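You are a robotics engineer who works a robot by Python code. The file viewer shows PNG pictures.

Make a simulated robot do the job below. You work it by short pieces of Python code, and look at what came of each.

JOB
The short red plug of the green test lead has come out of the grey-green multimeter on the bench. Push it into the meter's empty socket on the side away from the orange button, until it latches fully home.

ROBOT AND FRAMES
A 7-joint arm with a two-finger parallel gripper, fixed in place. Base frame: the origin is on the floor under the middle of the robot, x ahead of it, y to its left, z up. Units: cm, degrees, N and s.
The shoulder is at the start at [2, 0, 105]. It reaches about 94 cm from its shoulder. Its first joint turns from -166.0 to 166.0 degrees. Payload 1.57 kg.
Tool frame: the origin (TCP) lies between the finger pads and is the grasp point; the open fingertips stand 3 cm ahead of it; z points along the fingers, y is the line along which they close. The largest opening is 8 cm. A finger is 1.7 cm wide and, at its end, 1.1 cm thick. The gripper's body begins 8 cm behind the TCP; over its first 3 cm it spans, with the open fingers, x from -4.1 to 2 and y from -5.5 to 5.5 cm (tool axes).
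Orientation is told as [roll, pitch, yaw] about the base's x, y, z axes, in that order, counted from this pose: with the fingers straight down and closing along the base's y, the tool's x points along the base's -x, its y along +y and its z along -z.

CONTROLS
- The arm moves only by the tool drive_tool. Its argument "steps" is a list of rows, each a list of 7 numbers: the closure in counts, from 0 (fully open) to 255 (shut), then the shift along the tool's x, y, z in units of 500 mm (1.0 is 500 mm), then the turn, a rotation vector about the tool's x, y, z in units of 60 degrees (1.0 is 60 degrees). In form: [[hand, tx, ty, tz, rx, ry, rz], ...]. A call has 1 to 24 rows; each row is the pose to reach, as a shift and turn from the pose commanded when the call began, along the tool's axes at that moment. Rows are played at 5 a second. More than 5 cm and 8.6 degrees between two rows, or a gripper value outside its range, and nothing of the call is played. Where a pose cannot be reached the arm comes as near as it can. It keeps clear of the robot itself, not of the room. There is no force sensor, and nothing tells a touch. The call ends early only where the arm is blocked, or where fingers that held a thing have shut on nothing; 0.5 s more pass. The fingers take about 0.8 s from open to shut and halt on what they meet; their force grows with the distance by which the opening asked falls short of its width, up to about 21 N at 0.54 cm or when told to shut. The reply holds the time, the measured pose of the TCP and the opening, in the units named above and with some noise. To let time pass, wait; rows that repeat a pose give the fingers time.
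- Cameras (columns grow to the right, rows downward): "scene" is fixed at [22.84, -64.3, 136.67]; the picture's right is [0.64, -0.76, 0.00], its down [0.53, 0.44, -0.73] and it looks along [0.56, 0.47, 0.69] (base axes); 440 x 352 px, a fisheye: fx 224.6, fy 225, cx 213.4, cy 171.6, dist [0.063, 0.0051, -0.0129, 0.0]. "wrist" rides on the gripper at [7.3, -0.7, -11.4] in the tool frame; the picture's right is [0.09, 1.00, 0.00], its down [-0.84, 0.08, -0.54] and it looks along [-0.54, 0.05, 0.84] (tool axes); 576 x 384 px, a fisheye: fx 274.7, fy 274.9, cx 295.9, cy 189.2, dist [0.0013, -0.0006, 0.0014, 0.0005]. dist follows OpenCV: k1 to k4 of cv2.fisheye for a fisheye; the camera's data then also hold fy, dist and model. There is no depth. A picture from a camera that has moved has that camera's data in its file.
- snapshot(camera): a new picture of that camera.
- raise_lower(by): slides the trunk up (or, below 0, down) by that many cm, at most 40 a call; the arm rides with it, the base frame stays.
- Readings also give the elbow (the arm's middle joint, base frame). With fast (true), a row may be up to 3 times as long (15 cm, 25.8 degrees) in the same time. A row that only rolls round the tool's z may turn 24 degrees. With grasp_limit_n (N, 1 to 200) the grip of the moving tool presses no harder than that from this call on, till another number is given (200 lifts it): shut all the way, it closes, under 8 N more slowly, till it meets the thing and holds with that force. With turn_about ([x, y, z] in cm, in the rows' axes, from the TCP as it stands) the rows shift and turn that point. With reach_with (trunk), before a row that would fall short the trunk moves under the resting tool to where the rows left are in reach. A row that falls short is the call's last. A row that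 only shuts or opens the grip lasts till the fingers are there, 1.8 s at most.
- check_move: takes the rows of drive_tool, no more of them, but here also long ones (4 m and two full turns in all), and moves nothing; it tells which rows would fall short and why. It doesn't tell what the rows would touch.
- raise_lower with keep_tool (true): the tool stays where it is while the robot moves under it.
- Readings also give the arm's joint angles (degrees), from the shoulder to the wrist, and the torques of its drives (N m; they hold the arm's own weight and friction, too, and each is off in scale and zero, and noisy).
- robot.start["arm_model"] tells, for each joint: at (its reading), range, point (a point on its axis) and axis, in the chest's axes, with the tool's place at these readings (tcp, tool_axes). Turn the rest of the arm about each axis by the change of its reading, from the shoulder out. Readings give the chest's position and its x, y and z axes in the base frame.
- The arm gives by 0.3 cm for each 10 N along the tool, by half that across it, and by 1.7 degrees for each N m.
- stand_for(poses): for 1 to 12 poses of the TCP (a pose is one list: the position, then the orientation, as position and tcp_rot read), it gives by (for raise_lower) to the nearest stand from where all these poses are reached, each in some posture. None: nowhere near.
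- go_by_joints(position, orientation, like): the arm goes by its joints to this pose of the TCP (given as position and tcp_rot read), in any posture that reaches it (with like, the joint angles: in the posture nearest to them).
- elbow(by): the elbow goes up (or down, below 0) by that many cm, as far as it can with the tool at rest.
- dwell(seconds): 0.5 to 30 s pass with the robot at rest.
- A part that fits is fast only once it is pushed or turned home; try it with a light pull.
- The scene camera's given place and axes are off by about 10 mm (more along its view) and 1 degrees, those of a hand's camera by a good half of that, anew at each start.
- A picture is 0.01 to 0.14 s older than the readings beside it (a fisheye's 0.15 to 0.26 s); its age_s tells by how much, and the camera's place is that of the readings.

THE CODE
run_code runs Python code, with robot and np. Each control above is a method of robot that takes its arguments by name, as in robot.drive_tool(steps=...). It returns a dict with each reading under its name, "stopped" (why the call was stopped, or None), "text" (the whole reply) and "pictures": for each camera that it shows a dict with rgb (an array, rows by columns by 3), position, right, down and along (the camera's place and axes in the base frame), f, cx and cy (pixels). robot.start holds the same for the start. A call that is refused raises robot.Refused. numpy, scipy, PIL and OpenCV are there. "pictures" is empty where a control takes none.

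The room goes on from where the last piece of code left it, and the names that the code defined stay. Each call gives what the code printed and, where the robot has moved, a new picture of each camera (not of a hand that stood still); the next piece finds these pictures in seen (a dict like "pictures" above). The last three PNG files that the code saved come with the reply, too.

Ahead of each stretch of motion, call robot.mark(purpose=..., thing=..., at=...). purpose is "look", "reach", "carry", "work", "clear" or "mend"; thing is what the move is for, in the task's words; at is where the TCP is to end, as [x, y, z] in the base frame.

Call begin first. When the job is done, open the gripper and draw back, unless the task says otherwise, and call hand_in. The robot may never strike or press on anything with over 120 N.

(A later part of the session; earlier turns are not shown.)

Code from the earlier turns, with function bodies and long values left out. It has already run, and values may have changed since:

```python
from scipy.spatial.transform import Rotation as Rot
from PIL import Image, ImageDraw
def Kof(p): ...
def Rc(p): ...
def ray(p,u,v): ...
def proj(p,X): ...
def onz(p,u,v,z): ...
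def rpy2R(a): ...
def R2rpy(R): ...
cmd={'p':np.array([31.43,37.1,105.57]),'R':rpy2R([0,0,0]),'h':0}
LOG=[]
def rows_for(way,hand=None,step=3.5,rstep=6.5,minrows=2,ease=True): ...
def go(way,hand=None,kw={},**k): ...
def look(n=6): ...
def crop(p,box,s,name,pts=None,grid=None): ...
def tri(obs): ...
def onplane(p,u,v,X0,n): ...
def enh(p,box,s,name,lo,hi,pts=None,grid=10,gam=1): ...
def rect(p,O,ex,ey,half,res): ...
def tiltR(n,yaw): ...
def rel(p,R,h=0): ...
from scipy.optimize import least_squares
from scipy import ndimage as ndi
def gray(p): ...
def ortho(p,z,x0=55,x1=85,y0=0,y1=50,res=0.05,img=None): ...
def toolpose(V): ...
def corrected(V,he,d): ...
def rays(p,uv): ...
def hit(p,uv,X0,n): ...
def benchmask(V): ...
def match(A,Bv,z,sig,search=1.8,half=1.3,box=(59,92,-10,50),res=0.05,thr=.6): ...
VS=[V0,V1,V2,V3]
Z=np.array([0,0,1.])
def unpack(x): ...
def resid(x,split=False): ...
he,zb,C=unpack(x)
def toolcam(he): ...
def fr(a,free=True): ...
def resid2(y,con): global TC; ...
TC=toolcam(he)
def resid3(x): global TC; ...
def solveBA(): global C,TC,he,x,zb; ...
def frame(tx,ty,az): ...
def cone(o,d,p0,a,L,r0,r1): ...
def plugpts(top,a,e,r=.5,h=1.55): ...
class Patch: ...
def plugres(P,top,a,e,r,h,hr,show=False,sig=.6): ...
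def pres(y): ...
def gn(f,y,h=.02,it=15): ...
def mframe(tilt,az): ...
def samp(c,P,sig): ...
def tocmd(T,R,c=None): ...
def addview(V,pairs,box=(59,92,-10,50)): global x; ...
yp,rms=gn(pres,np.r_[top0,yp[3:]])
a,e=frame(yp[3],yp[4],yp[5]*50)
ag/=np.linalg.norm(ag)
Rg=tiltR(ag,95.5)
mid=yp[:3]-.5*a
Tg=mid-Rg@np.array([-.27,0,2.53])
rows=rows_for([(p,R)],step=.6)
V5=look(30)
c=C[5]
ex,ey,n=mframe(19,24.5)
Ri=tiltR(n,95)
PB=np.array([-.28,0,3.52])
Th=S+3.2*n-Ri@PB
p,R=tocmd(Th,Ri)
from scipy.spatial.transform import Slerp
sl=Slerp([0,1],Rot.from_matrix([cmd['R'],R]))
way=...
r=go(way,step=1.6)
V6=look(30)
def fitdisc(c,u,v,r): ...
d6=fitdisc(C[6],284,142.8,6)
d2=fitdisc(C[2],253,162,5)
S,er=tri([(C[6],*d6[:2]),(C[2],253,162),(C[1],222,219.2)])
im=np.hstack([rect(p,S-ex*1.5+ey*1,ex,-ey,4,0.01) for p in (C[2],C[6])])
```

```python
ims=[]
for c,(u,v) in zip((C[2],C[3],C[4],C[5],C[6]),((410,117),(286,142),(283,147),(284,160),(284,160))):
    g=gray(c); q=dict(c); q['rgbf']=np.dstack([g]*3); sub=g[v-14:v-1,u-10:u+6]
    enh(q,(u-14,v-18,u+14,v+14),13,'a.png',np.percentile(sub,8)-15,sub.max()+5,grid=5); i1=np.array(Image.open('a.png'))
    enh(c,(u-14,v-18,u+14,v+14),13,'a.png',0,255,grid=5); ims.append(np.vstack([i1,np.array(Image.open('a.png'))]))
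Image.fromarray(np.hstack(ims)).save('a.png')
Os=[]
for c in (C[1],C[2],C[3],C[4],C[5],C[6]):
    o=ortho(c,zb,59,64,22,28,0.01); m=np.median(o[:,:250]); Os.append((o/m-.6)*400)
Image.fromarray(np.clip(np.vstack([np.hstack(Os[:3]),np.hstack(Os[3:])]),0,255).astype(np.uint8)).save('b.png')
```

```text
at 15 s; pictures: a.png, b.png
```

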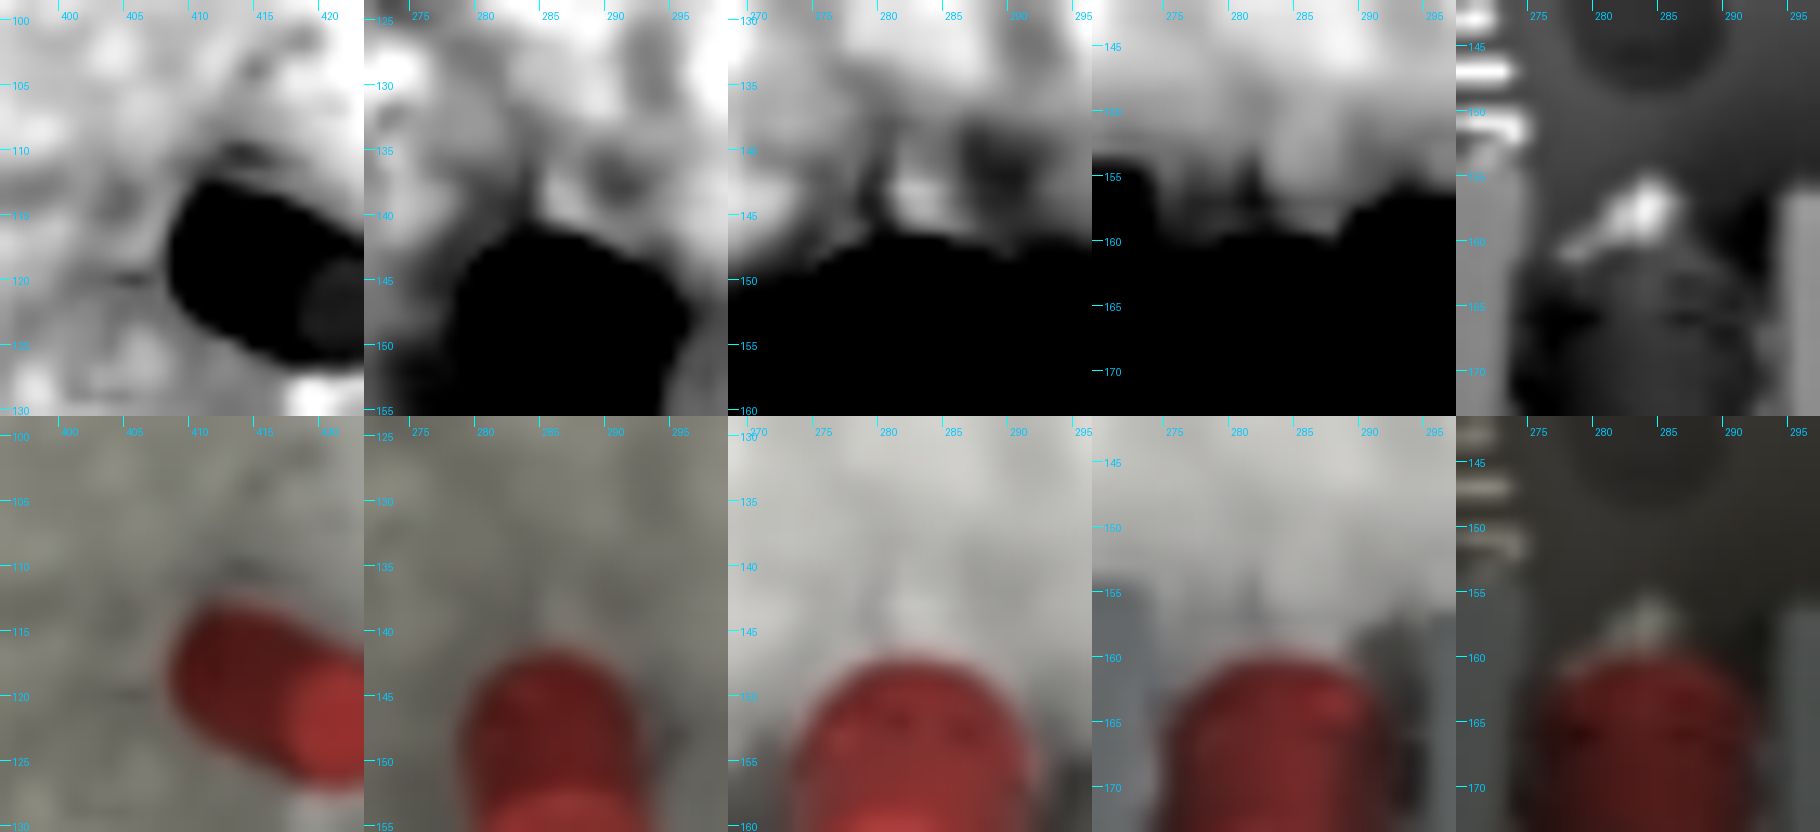

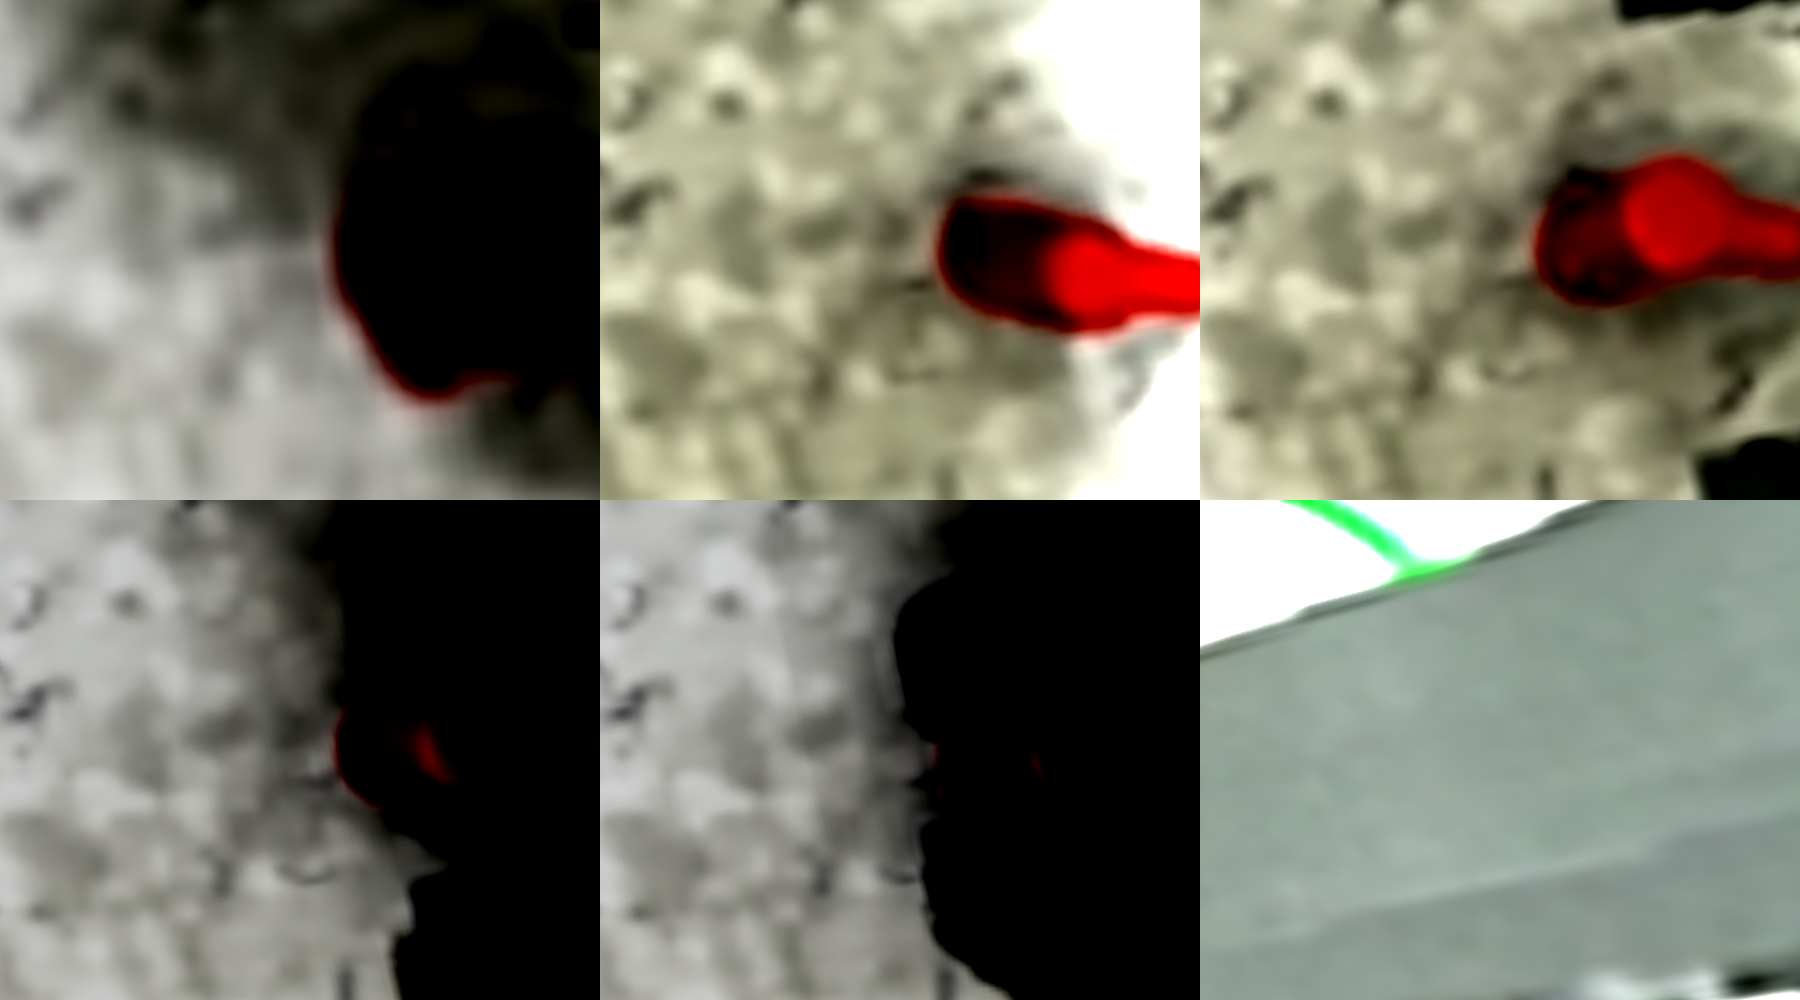

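```python
top0=tri([(C[4],281.7,168),(C[3],287.2,157.8),(C[2],421.7,122.3),(C[1],320.8,194.5),(C[0],220.7,234)])[0]
PS=[Patch(C[4],top0-.5*Z,23),Patch(C[3],top0-.5*Z,19),Patch(C[2],top0-.5*Z,16),Patch(C[1],top0-.5*Z,11),Patch(C[0],top0-.5*Z,9)]
yp,rms=gn(pres,np.r_[top0,yp[3:]]); a,e=frame(yp[3],yp[4],yp[5]*50); print(yp.round(3))
c=C[5]; tt=c['TR'].T@(yp[:3]-c['T']); at=c['TR'].T@a; et=c['TR'].T@e; print('pre-grasp in tool',tt,at,tt-yp[7]*at,'bench z in tool on axis',(c['TR'].T@(yp[:3]-a*(yp[2]-zb)/a[2]-c['T'])))
for nm,uv,z in (('top near edge',(283,174.3),tt[2]),('top far edge',(282,191.2),tt[2]),('bottom near edge',(284,160.0),tt[2]+yp[7])): print(nm,hit(TC,uv,[0,0,z],Z).round(3))
print('pin',hit(TC,(284.3,157.8),[-.3,0,0],np.array([1.,0,0])))
c=C[6]; ex,ey,n=mframe(19.5,24.7); print('socket in tool',c['TR'].T@(S-c['T']),c['TR'].T@n)
Bk=S-1.57*ex-.32*ey; print('black in tool',c['TR'].T@(Bk-c['T']))
for h in (1.4,1.55,1.7,1.9): print(h,proj(C[2],Bk+h*n),proj(C[1],Bk+h*n))
tt2=np.array([-.31,0,tt[2]])
enh(V6,(262,130,306,206),16,'a.png',0,160,gam=.8,grid=5,pts=np.vstack([proj(TC,plugpts(tt2,-Z,et,.52,1.5)),proj(TC,tt2+np.outer([2.5,3,3.5,4,4.5],Z))]))
```

```text
[61.338 26.03  75.992 -0.104  0.114  1.657  0.524  1.47   0.393]
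pre-grasp in tool [-0.28965125  0.10586716  2.02034247] [-0.01820841  0.00669683 -0.99981179] [-0.26288279  0.09602204  3.4901812 ] bench z in tool on axis [-0.26102763  0.09533974  3.59204672]
top near edge [[ 0.172 -0.02   2.02 ]]
top far edge [[-8.58e-01 -2.00e-03  2.02e+00]]
bottom near edge [[ 0.254 -0.02   3.49 ]]
pin [[-3.00000000e-01 -4.22958542e-03  4.89823297e+00]]
socket in tool [-0.14218589 -0.10387708  6.82313336] [ 0.00702557  0.00806763 -0.99994278]
black in tool [-1.51294118  0.72577422  6.82019617]
1.4 [[265.55190598 154.3606358 ]] [[227.20260257 217.67548135]]
1.55 [[265.14115339 154.58990216]] [[226.85790983 218.02795066]]
1.7 [[264.72468552 154.82246095]] [[226.51094714 218.38283152]]
1.9 [[264.16030092 155.13778215]] [[226.04476424 218.85979625]]
at 15 s; pictures: a.png
```

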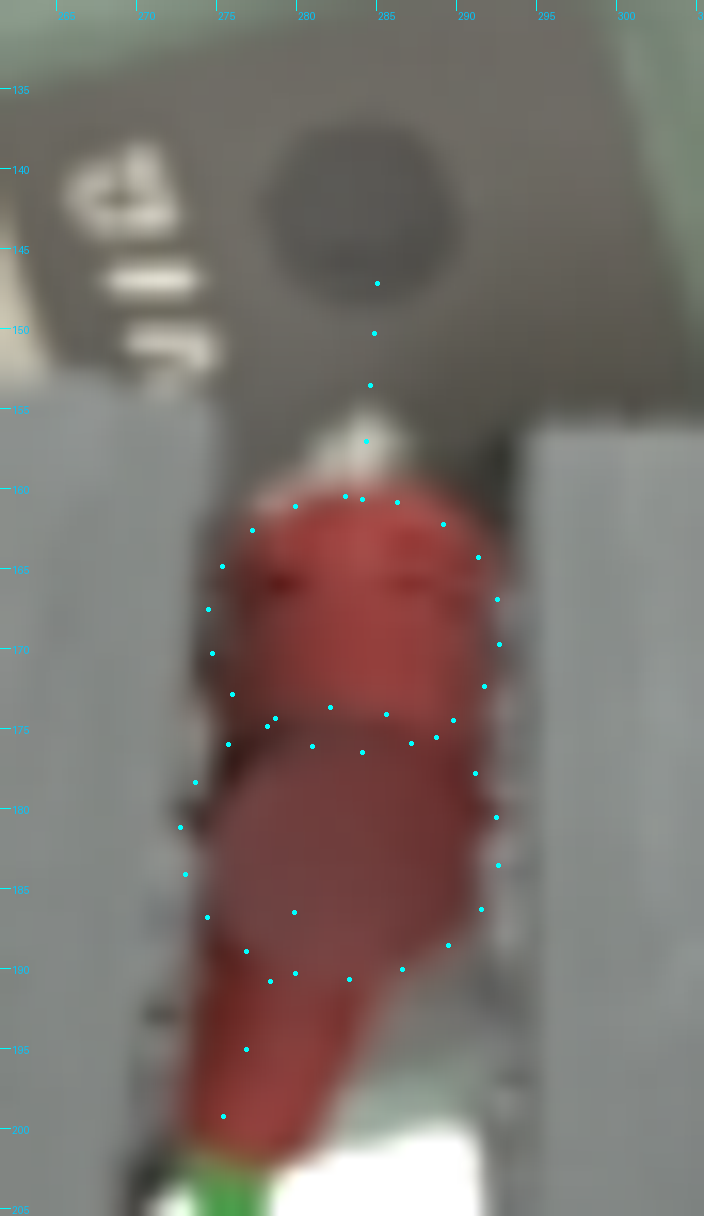

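```python
Ri=tiltR(n,97.5)@Rot.from_euler('y',-1,degrees=True).as_matrix()
print('face normal in tool',Ri.T@n)
p,R=tocmd(S-Ri@np.array([-.25,0,5.35]),Ri); print(p,R2rpy(R))
robot.mark(purpose='carry',thing='short red plug of the green test lead',at=[float(v) for v in p])
r=go([(p,R)],step=.6)
V7=look(30); VS.append(V7); addview(V7,[(2,.06),(6,.05)])
c=C[7]; print('socket in tool',c['TR'].T@(S-c['T']),c['TR'].T@n)
crop(V7,(0,0,576,384),3,'a.png',grid=50)
enh(V7,(255,125,315,205),16,'b.png',0,160,gam=.8,grid=5,pts=proj(c,S))
```

```text
face normal in tool [-1.74524064e-02  1.13929339e-16 -9.99847695e-01]
[64.21432625 10.52277102 82.9384143 ] [-18.77029206  -6.71106936  98.78742056]
4 rows; stopped: None
time_s: 16.1
position: [64.21, 10.44, 83.1]
tcp_rot: [-18.5, -6.4, 98.7]
gripper_width: 0.9
joint angles: [8.1, 49.7, 22.7, 88.4, -21.4, 27.1, -75.7]
joint torques: [-0.3, -17.11, 2.76, -5.81, 0.16, -0.46, 0.03]
elbow: [31.45, -2.7, 125.9]
joints allow a turn about the tool's z of: [310.0, -120.0]
trunk travel left (down, up): [-6.5, 5.0]
chest position: [-0.1, 0.03, 105.08]
chest axes: [[1.0, 0.0, 0.0], [0.0, 1.0, 0.0001], [0.0, -0.0001, 1.0]]
cmd [64.21 10.52 82.94] [-18.8  -6.7  98.8]
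2 7 145
6 7 219
BA 622 [-0.2   0.58  1.42 -0.4   0.27 -0.15] 74.44
[[-0.33  0.17  0.39  0.22  0.25  0.02]
 [-0.07  0.07 -0.05  0.11  0.23 -0.01]
 [-0.51  0.22  0.32  0.12  0.18 -0.02]
 [ 0.41 -0.13 -0.03  0.15  0.02  0.04]
 [ 0.19 -0.02 -0.03  0.16  0.08  0.01]
 [ 0.14 -0.17 -0.09  0.1   0.01  0.02]
 [ 0.15 -0.03 -0.33  0.1   0.03 -0.05]
 [ 0.03 -0.1  -0.17  0.17  0.01  0.02]]
socket in tool [-0.3954356  -0.05061717  5.4595403 ] [-0.01593697  0.00117845 -0.9998723 ]
at 16 s; pictures: scene, wrist, a.png, b.png
```

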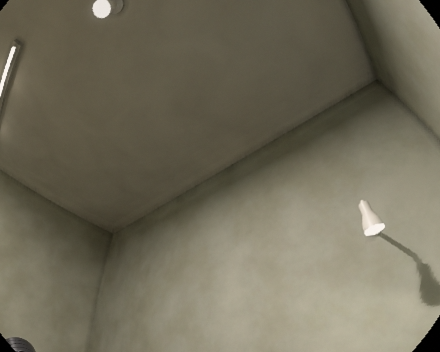

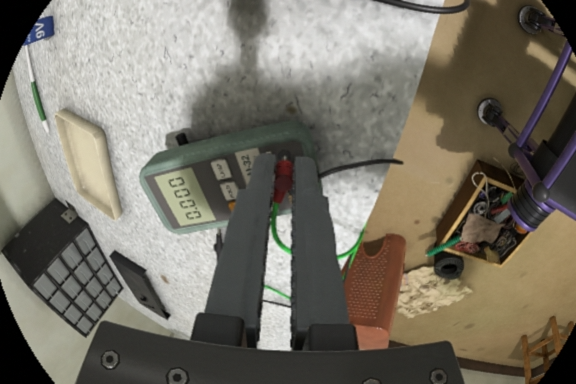

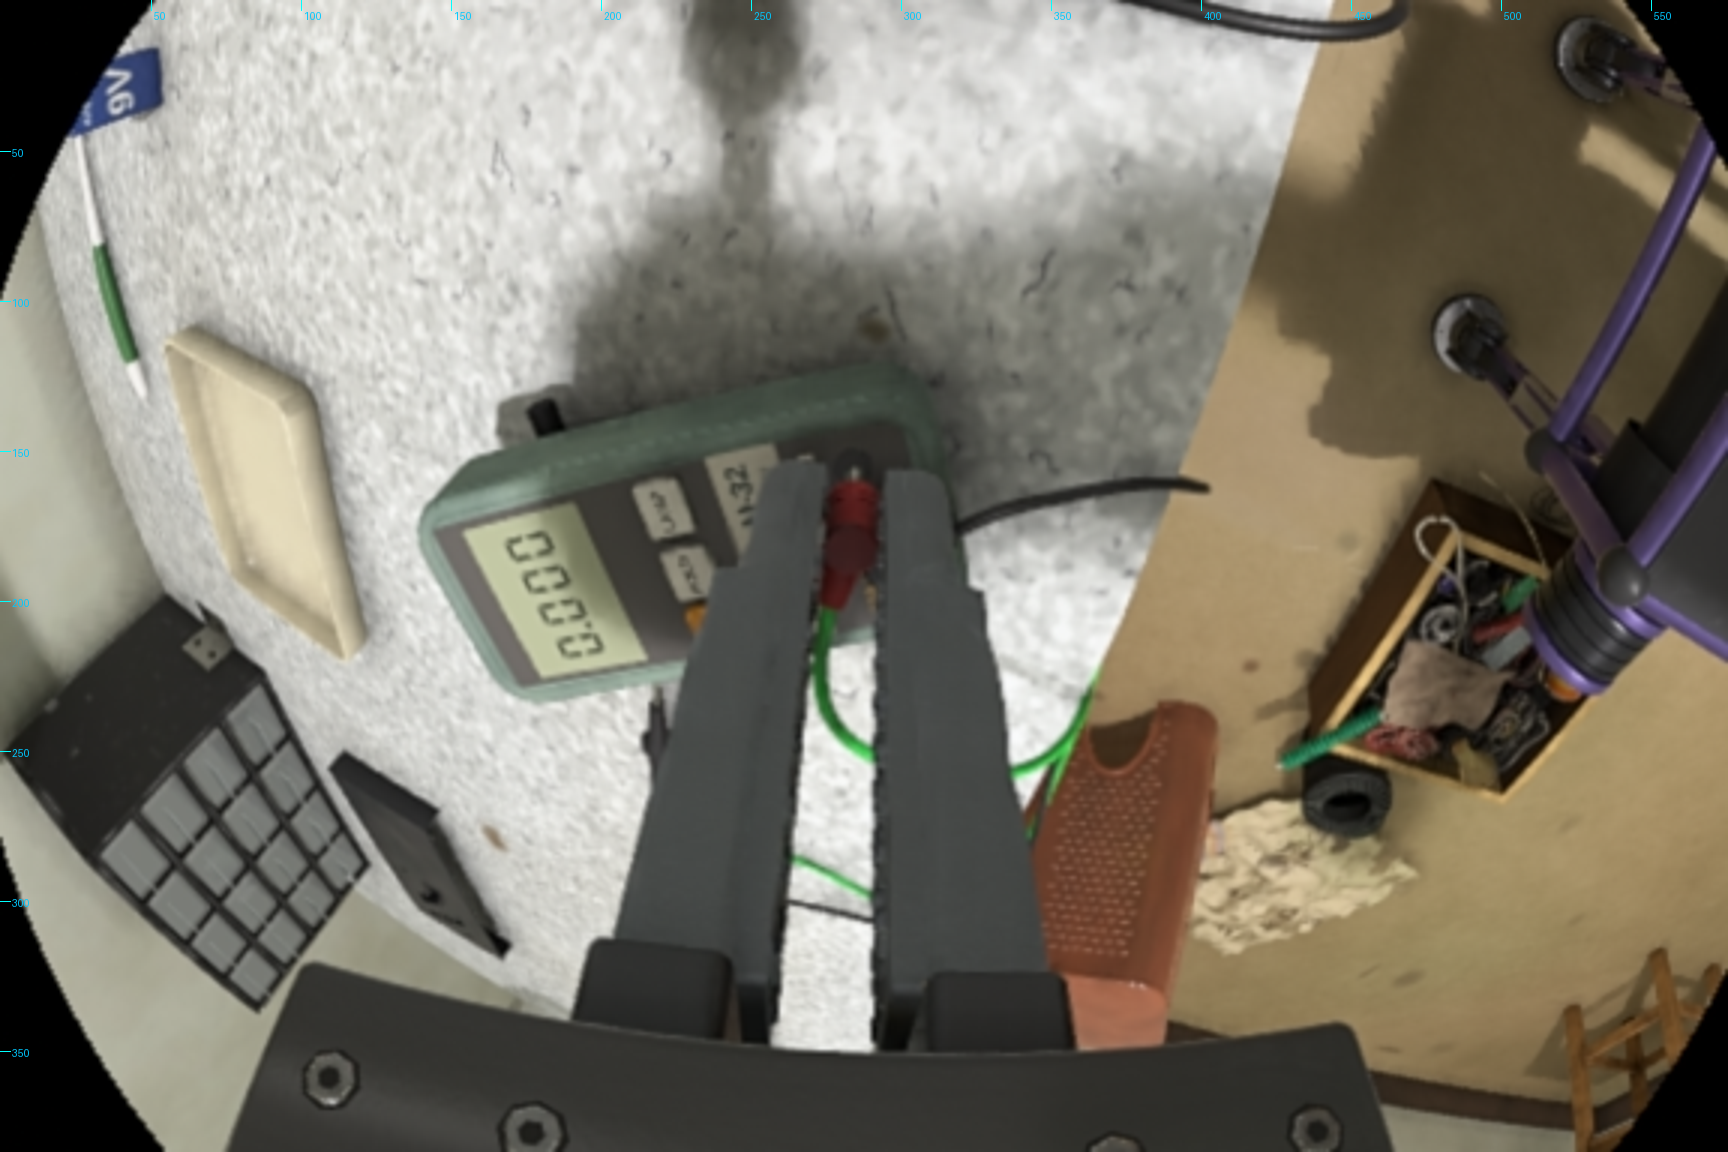

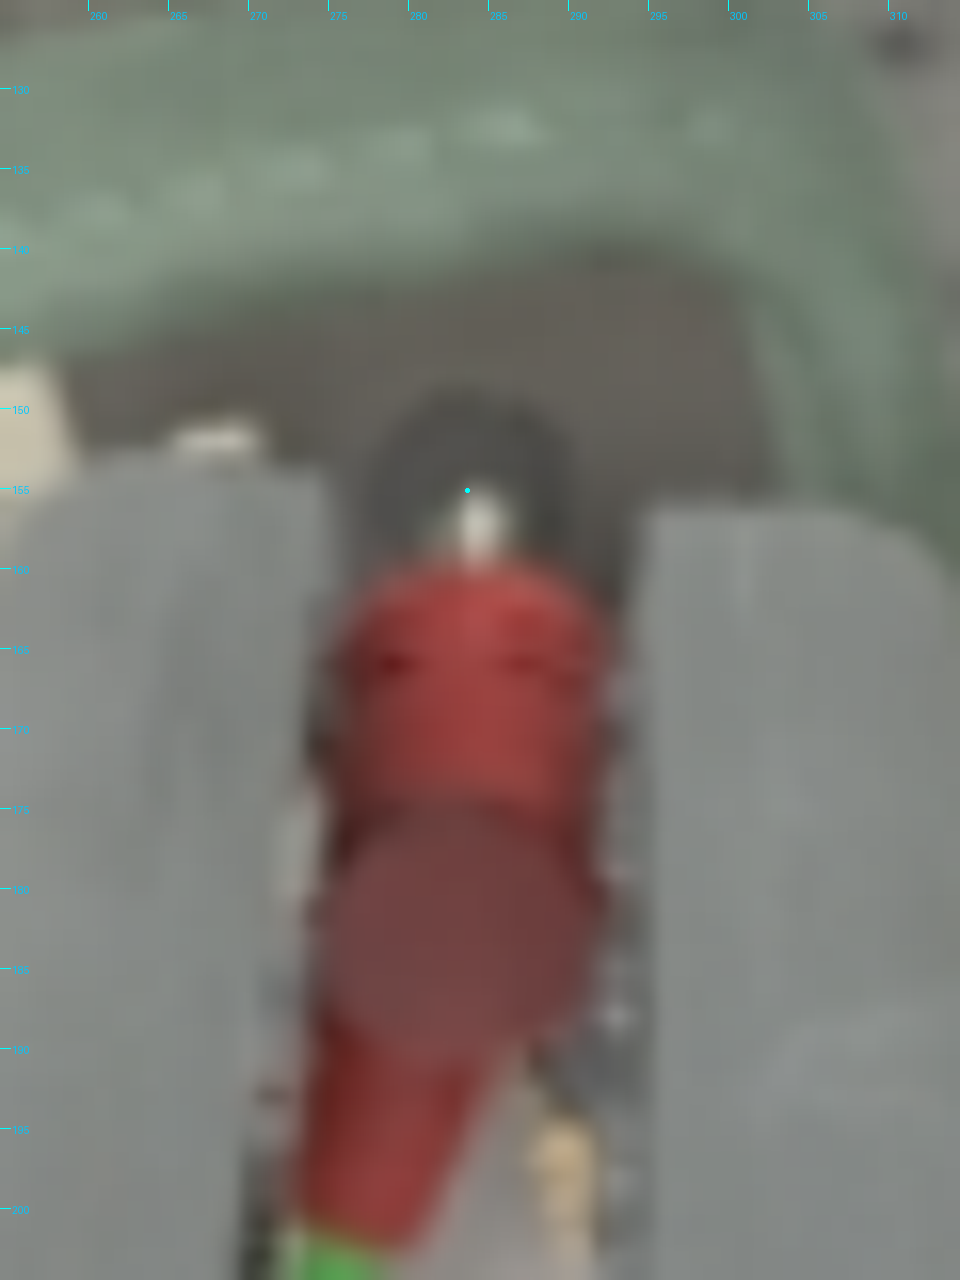

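```python
def getS(): return tri([(C[6],*d6[:2]),(C[2],*d2[:2]),(C[1],222,219.2)])[0]
def metershift(c):
    """where the face's marks are now against view 6: shift (ex,ey) of each patch"""
    S=getS(); out=[]
    for cx_,cy_,hw,hh in ((.62,2.4,.5,.75),(0,4.3,.9,.8),(-.3,7.9,1.1,1.6),(-2.8,7.9,1.1,1.6)):
        gx,gy=np.meshgrid(np.arange(-hw,hw,.04),np.arange(-hh,hh,.04)); P=S+(cx_+gx.reshape(-1,1))*ex+(cy_+gy.reshape(-1,1))*ey+(.33 if cy_==4.3 else 0)*n
        hp=lambda a:(a.reshape(gx.shape)-ndi.gaussian_filter(a.reshape(gx.shape),5)).ravel()
        ref=hp(samp(C[6],P,0)); G=ndi.spline_filter(np.log(gray(c)+5))
        def f(d):
            uv=proj(c,P+d[0]*ex+d[1]*ey); return -np.corrcoef(ref,hp(ndi.map_coordinates(G,[uv[:,1],uv[:,0]],prefilter=False)))[0,1]
        from scipy.optimize import minimize
        d0=min(((f((i,j)),i,j) for i in np.arange(-.5,.51,.1) for j in np.arange(-.5,.51,.1)))[1:]
        m=minimize(f,d0,method='Powell'); out.append((m.x.round(2).tolist(),round(-float(m.fun),2)))
    return out
def status(pairs):
    global S
    V=look(24); VS.append(V); addview(V,pairs); S=getS(); c=C[-1]
    print('socket in tool',(c['TR'].T@(S-c['T'])).round(2),(c['TR'].T@n).round(3),'meter shift',metershift(c))
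    crop(V,(0,0,576,384),3,'a.png',grid=50)
    enh(VS[-2],(255,135,315,215),14,'b.png',0,160,gam=.8,grid=5); i1=np.array(Image.open('b.png'))
    enh(V,(255,135,315,215),14,'b.png',0,160,gam=.8,grid=5,pts=proj(c,S)); Image.fromarray(np.hstack([i1,np.array(Image.open('b.png'))])).save('b.png')
S=getS(); c=C[7]; print(c['TR'].T@(S-c['T']),metershift(c))
w1=tocmd(S-Ri@np.array([-.26,0,5.2]),Ri); w2=tocmd(S-Ri@np.array([-.28,0,3.95]),Ri)
robot.mark(purpose='work',thing="short red plug into the meter's empty socket",at=[float(v) for v in w2[0]-.5*n])
rows=[rel(*w1,255),rel(*w1,255)]+[rel(w1[0]+(w2[0]-w1[0])*t,w2[1],255) for t in (.2,.4,.6,.8,1)]
r=robot.drive_tool(steps=rows); cmd.update(p=w2[0],R=w2[1]); LOG.append((dict(cmd),r)); print(r['stopped'],r['text'],cmd['p'])
status([(6,.05),(7,.05)])
```

```text
[-0.40465673 -0.04626438  5.44586222] [([0.0, 0.0], 0.96), ([0.0, 0.01], 0.94), ([-0.0, 0.0], 0.97), ([-0.01, -0.0], 0.95)]
None time_s: 17.8
position: [64.77, 10.87, 81.52]
tcp_rot: [-18.9, -6.7, 98.8]
gripper_width: 0.9
joint angles: [7.4, 51.7, 22.1, 87.2, -21.8, 25.8, -75.5]
joint torques: [-0.4, -16.75, 3.15, -6.13, 0.16, -0.36, 0.06]
elbow: [32.34, -2.58, 124.92]
joints allow a turn about the tool's z of: [310.0, -120.0]
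trunk travel left (down, up): [-6.5, 5.0]
chest position: [-0.11, 0.03, 105.08]
chest axes: [[1.0, 0.0, 0.0001], [0.0, 1.0, 0.0], [-0.0001, 0.0, 1.0]] [64.68436305 10.87576705 81.55668436]
6 8 203
7 8 220
BA 814 [-0.2   0.58  1.42 -0.4   0.26 -0.15] 74.43
[[-0.36  0.21  0.41  0.22  0.26  0.04]
 [-0.08  0.11 -0.03  0.11  0.24  0.01]
 [-0.5   0.25  0.33  0.12  0.19 -0.  ]
 [ 0.42 -0.09 -0.02  0.14  0.02  0.05]
 [ 0.2   0.01 -0.03  0.15  0.08  0.02]
 [ 0.15 -0.13 -0.09  0.09  0.01  0.04]
 [ 0.16 -0.01 -0.32  0.1   0.04 -0.03]
 [ 0.05 -0.08 -0.17  0.17  0.    0.03]
 [-0.05 -0.26 -0.08  0.1  -0.02 -0.06]]
socket in tool [-0.36 -0.01  3.98] [-0.02  -0.007 -1.   ] meter shift [([0.0, -0.0], 0.95), ([-0.01, -0.0], 0.94), ([-0.01, 0.0], 0.97), ([-0.01, 0.0], 0.96)]
at 18 s; pictures: scene, wrist, a.png, b.png
```

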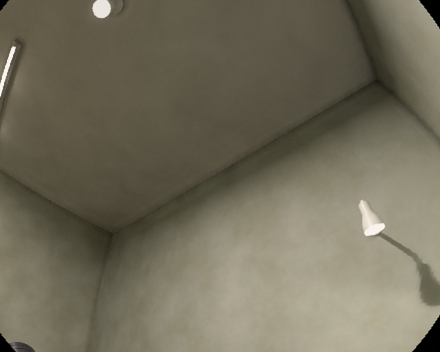

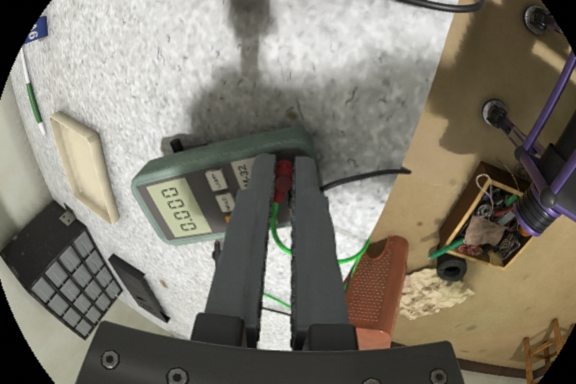

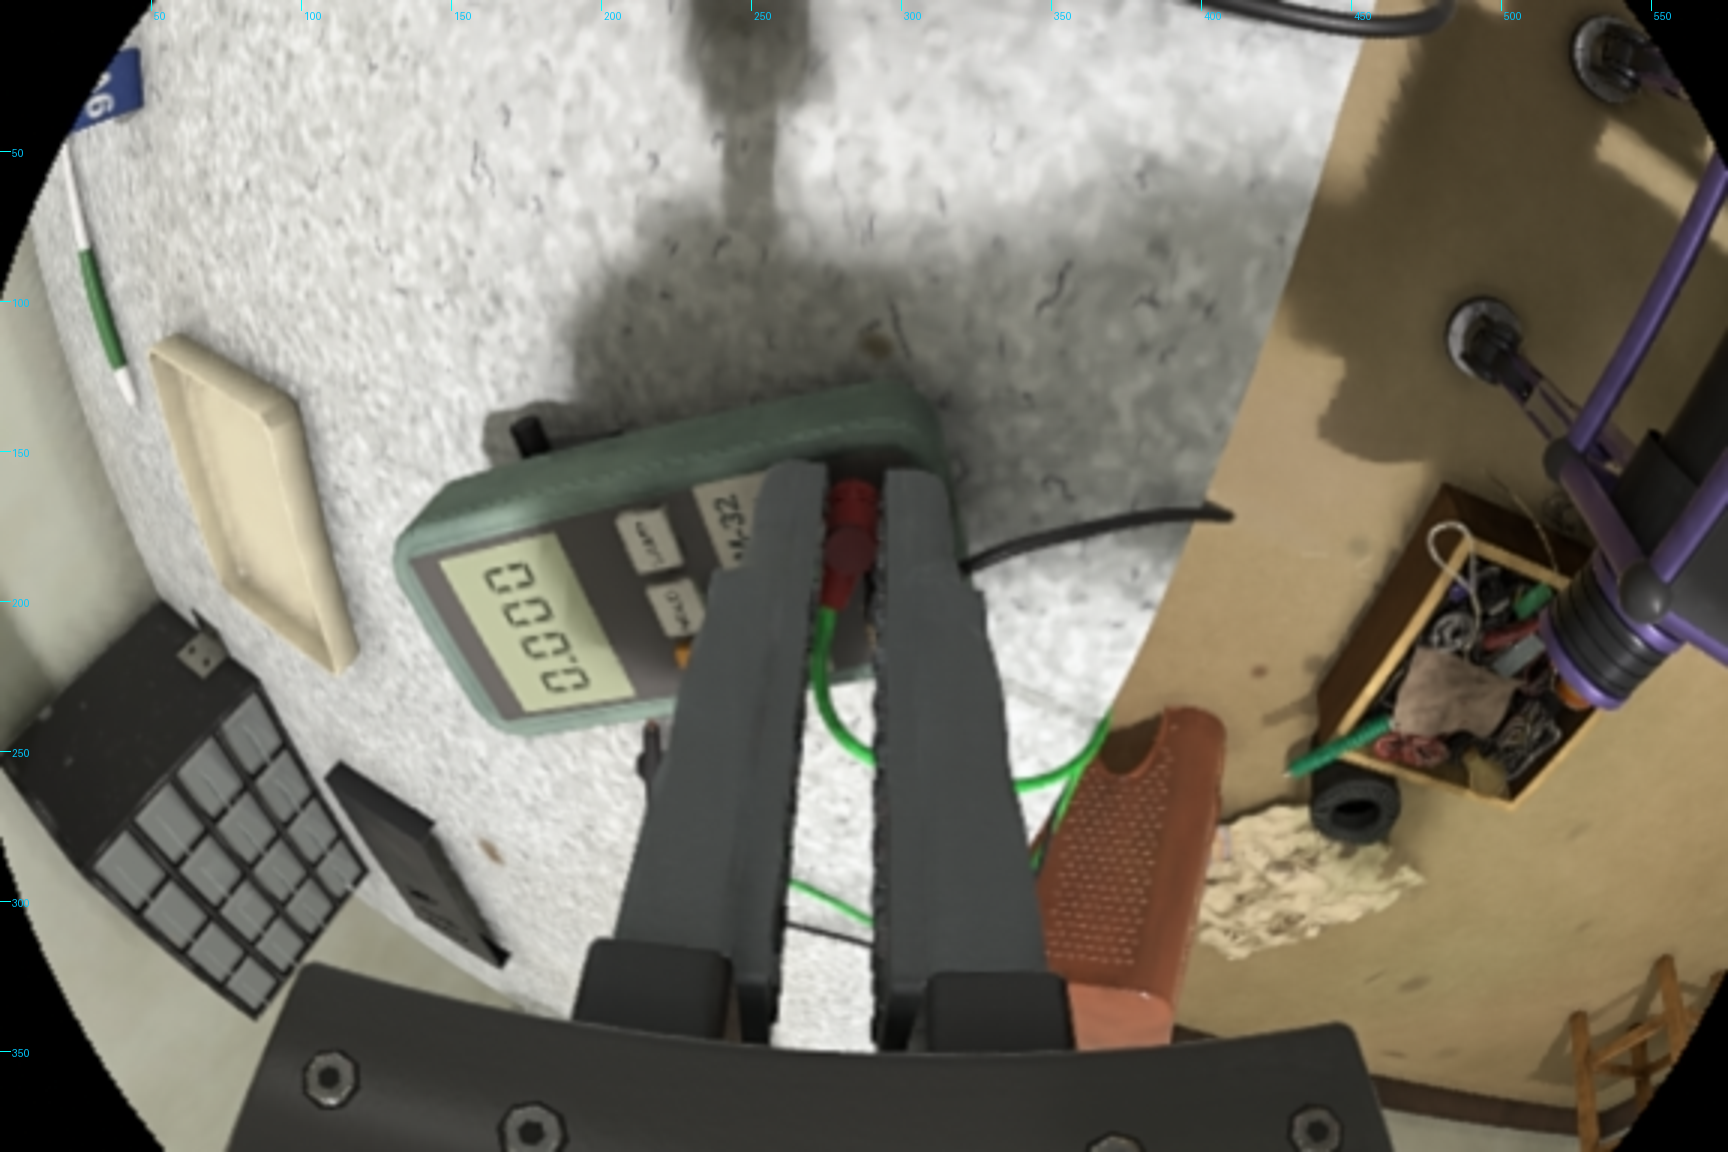

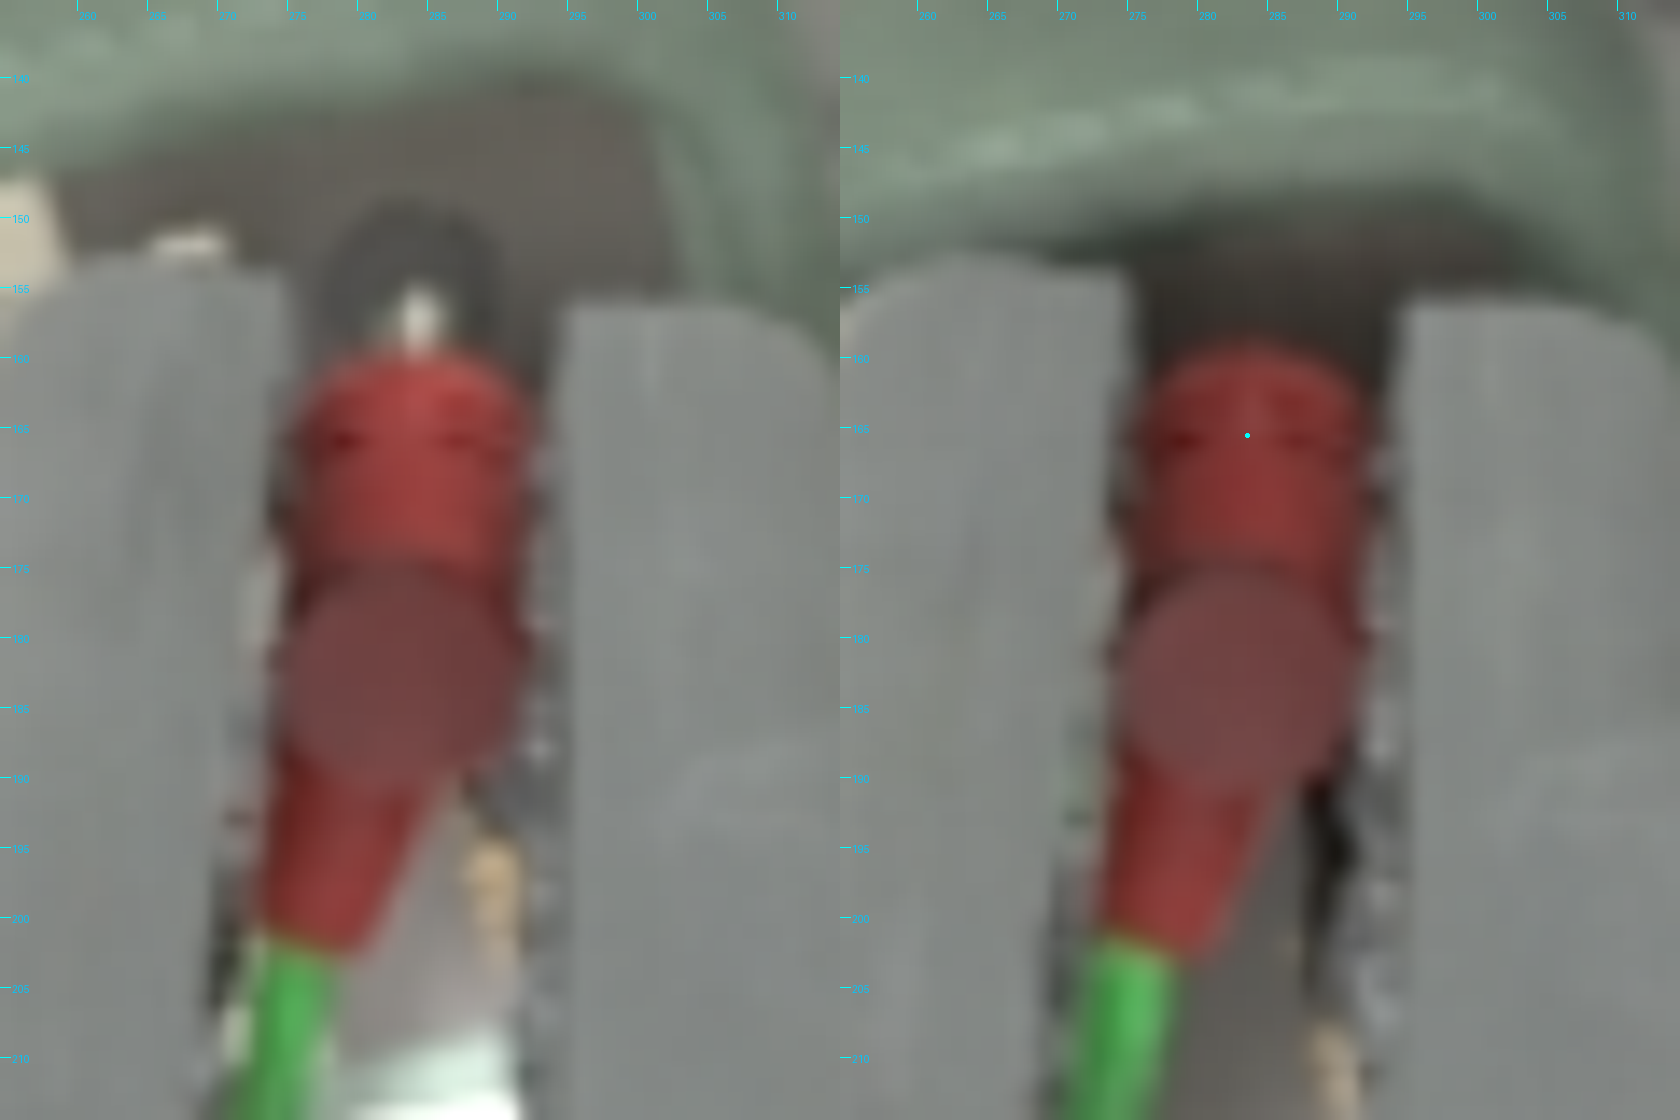

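```python
def toolmove(ds,hand=None,**kw):
    h=cmd['h'] if hand is None else hand
    r=robot.drive_tool(steps=[[h]+[float(v)/50 for v in d]+[0,0,0] for d in ds],**kw)
    cmd.update(p=cmd['p']+cmd['R']@np.array(ds[-1],float),h=h); LOG.append((dict(cmd),r)); print(r['stopped'],r['text'],cmd['p'])
    print('lag in tool',(cmd['R'].T@(cmd['p']-np.array(r['position']))).round(2)); return r
AM=robot.start['arm_model']
def jac(q):
    P=np.array(AM['point'],float);A=np.array(AM['axis'],float);t=np.array(AM['tcp'],float)+[0,0,-3.5]
    for i in range(7):
        Rr=Rot.from_rotvec(A[i]/np.linalg.norm(A[i])*np.radians(q[i]-AM['at'][i])).as_matrix()
        P[i+1:]=(P[i+1:]-P[i])@Rr.T+P[i]; A[i+1:]=A[i+1:]@Rr.T; t=Rr@(t-P[i])+P[i]
    return np.cross(A,(t-P)/100)
tau0=np.mean([LOG[-i][1]['joint torques'] for i in (1,2)],0)
def force(r):
    w=1/np.array([.4,.6,.4,.3,.1,.1,.1]); J=jac(r['joint angles'])
    return cmd['R'].T@np.linalg.lstsq(J*w[:,None],(np.array(r['joint torques'])-tau0)*w,rcond=None)[0]
r=toolmove([(-.05,0,.15),(-.06,0,.35),(-.06,0,.55),(-.06,0,.75),(-.06,0,.9),(-.06,0,.9)])
print('force in tool',force(r).round(1))
status([(6,.05),(8,.05)])
```

```text
None time_s: 19.0
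position: [64.71, 10.99, 81.32]
tcp_rot: [-18.9, -6.7, 98.7]
gripper_width: 0.9
joint angles: [7.1, 52.4, 22.0, 86.6, -21.9, 25.9, -75.4]
joint torques: [-0.88, -12.75, 2.02, -4.71, -0.08, -1.26, 0.11]
elbow: [32.48, -2.35, 124.74]
joints allow a turn about the tool's z of: [310.0, -120.0]
trunk travel left (down, up): [-6.5, 5.0]
chest position: [-0.19, 0.03, 105.06]
chest axes: [[1.0, 0.0, 0.0014], [0.0, 1.0, 0.0003], [-0.0014, -0.0003, 1.0]] [64.94698509 11.07874714 80.71797777]
lag in tool [ 0.02 -0.04  0.65]
force in tool [ 0.4 -3.  13. ]
6 9 193
8 9 225
BA 998 [-0.2   0.58  1.42 -0.39  0.26 -0.14] 74.48
[[-0.33  0.2   0.41  0.23  0.26  0.04]
 [-0.07  0.11 -0.03  0.12  0.24  0.02]
 [-0.52  0.26  0.34  0.13  0.19  0.01]
 [ 0.4  -0.08  0.    0.13  0.03  0.06]
 [ 0.18  0.02 -0.    0.15  0.09  0.03]
 [ 0.13 -0.13 -0.06  0.08  0.02  0.05]
 [ 0.14  0.01 -0.29  0.09  0.05 -0.02]
 [ 0.02 -0.05 -0.15  0.16  0.01  0.04]
 [-0.08 -0.24 -0.05  0.09 -0.02 -0.05]
 [ 0.13 -0.09 -0.17  0.08 -0.08 -0.08]]
socket in tool [-0.24  0.01  3.51] [-0.019 -0.005 -1.   ] meter shift [([0.01, 0.0], 0.96), ([0.02, 0.0], 0.94), ([0.01, 0.0], 0.97), ([0.0, 0.01], 0.96)]
at 19 s; pictures: scene, wrist, a.png, b.png
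```

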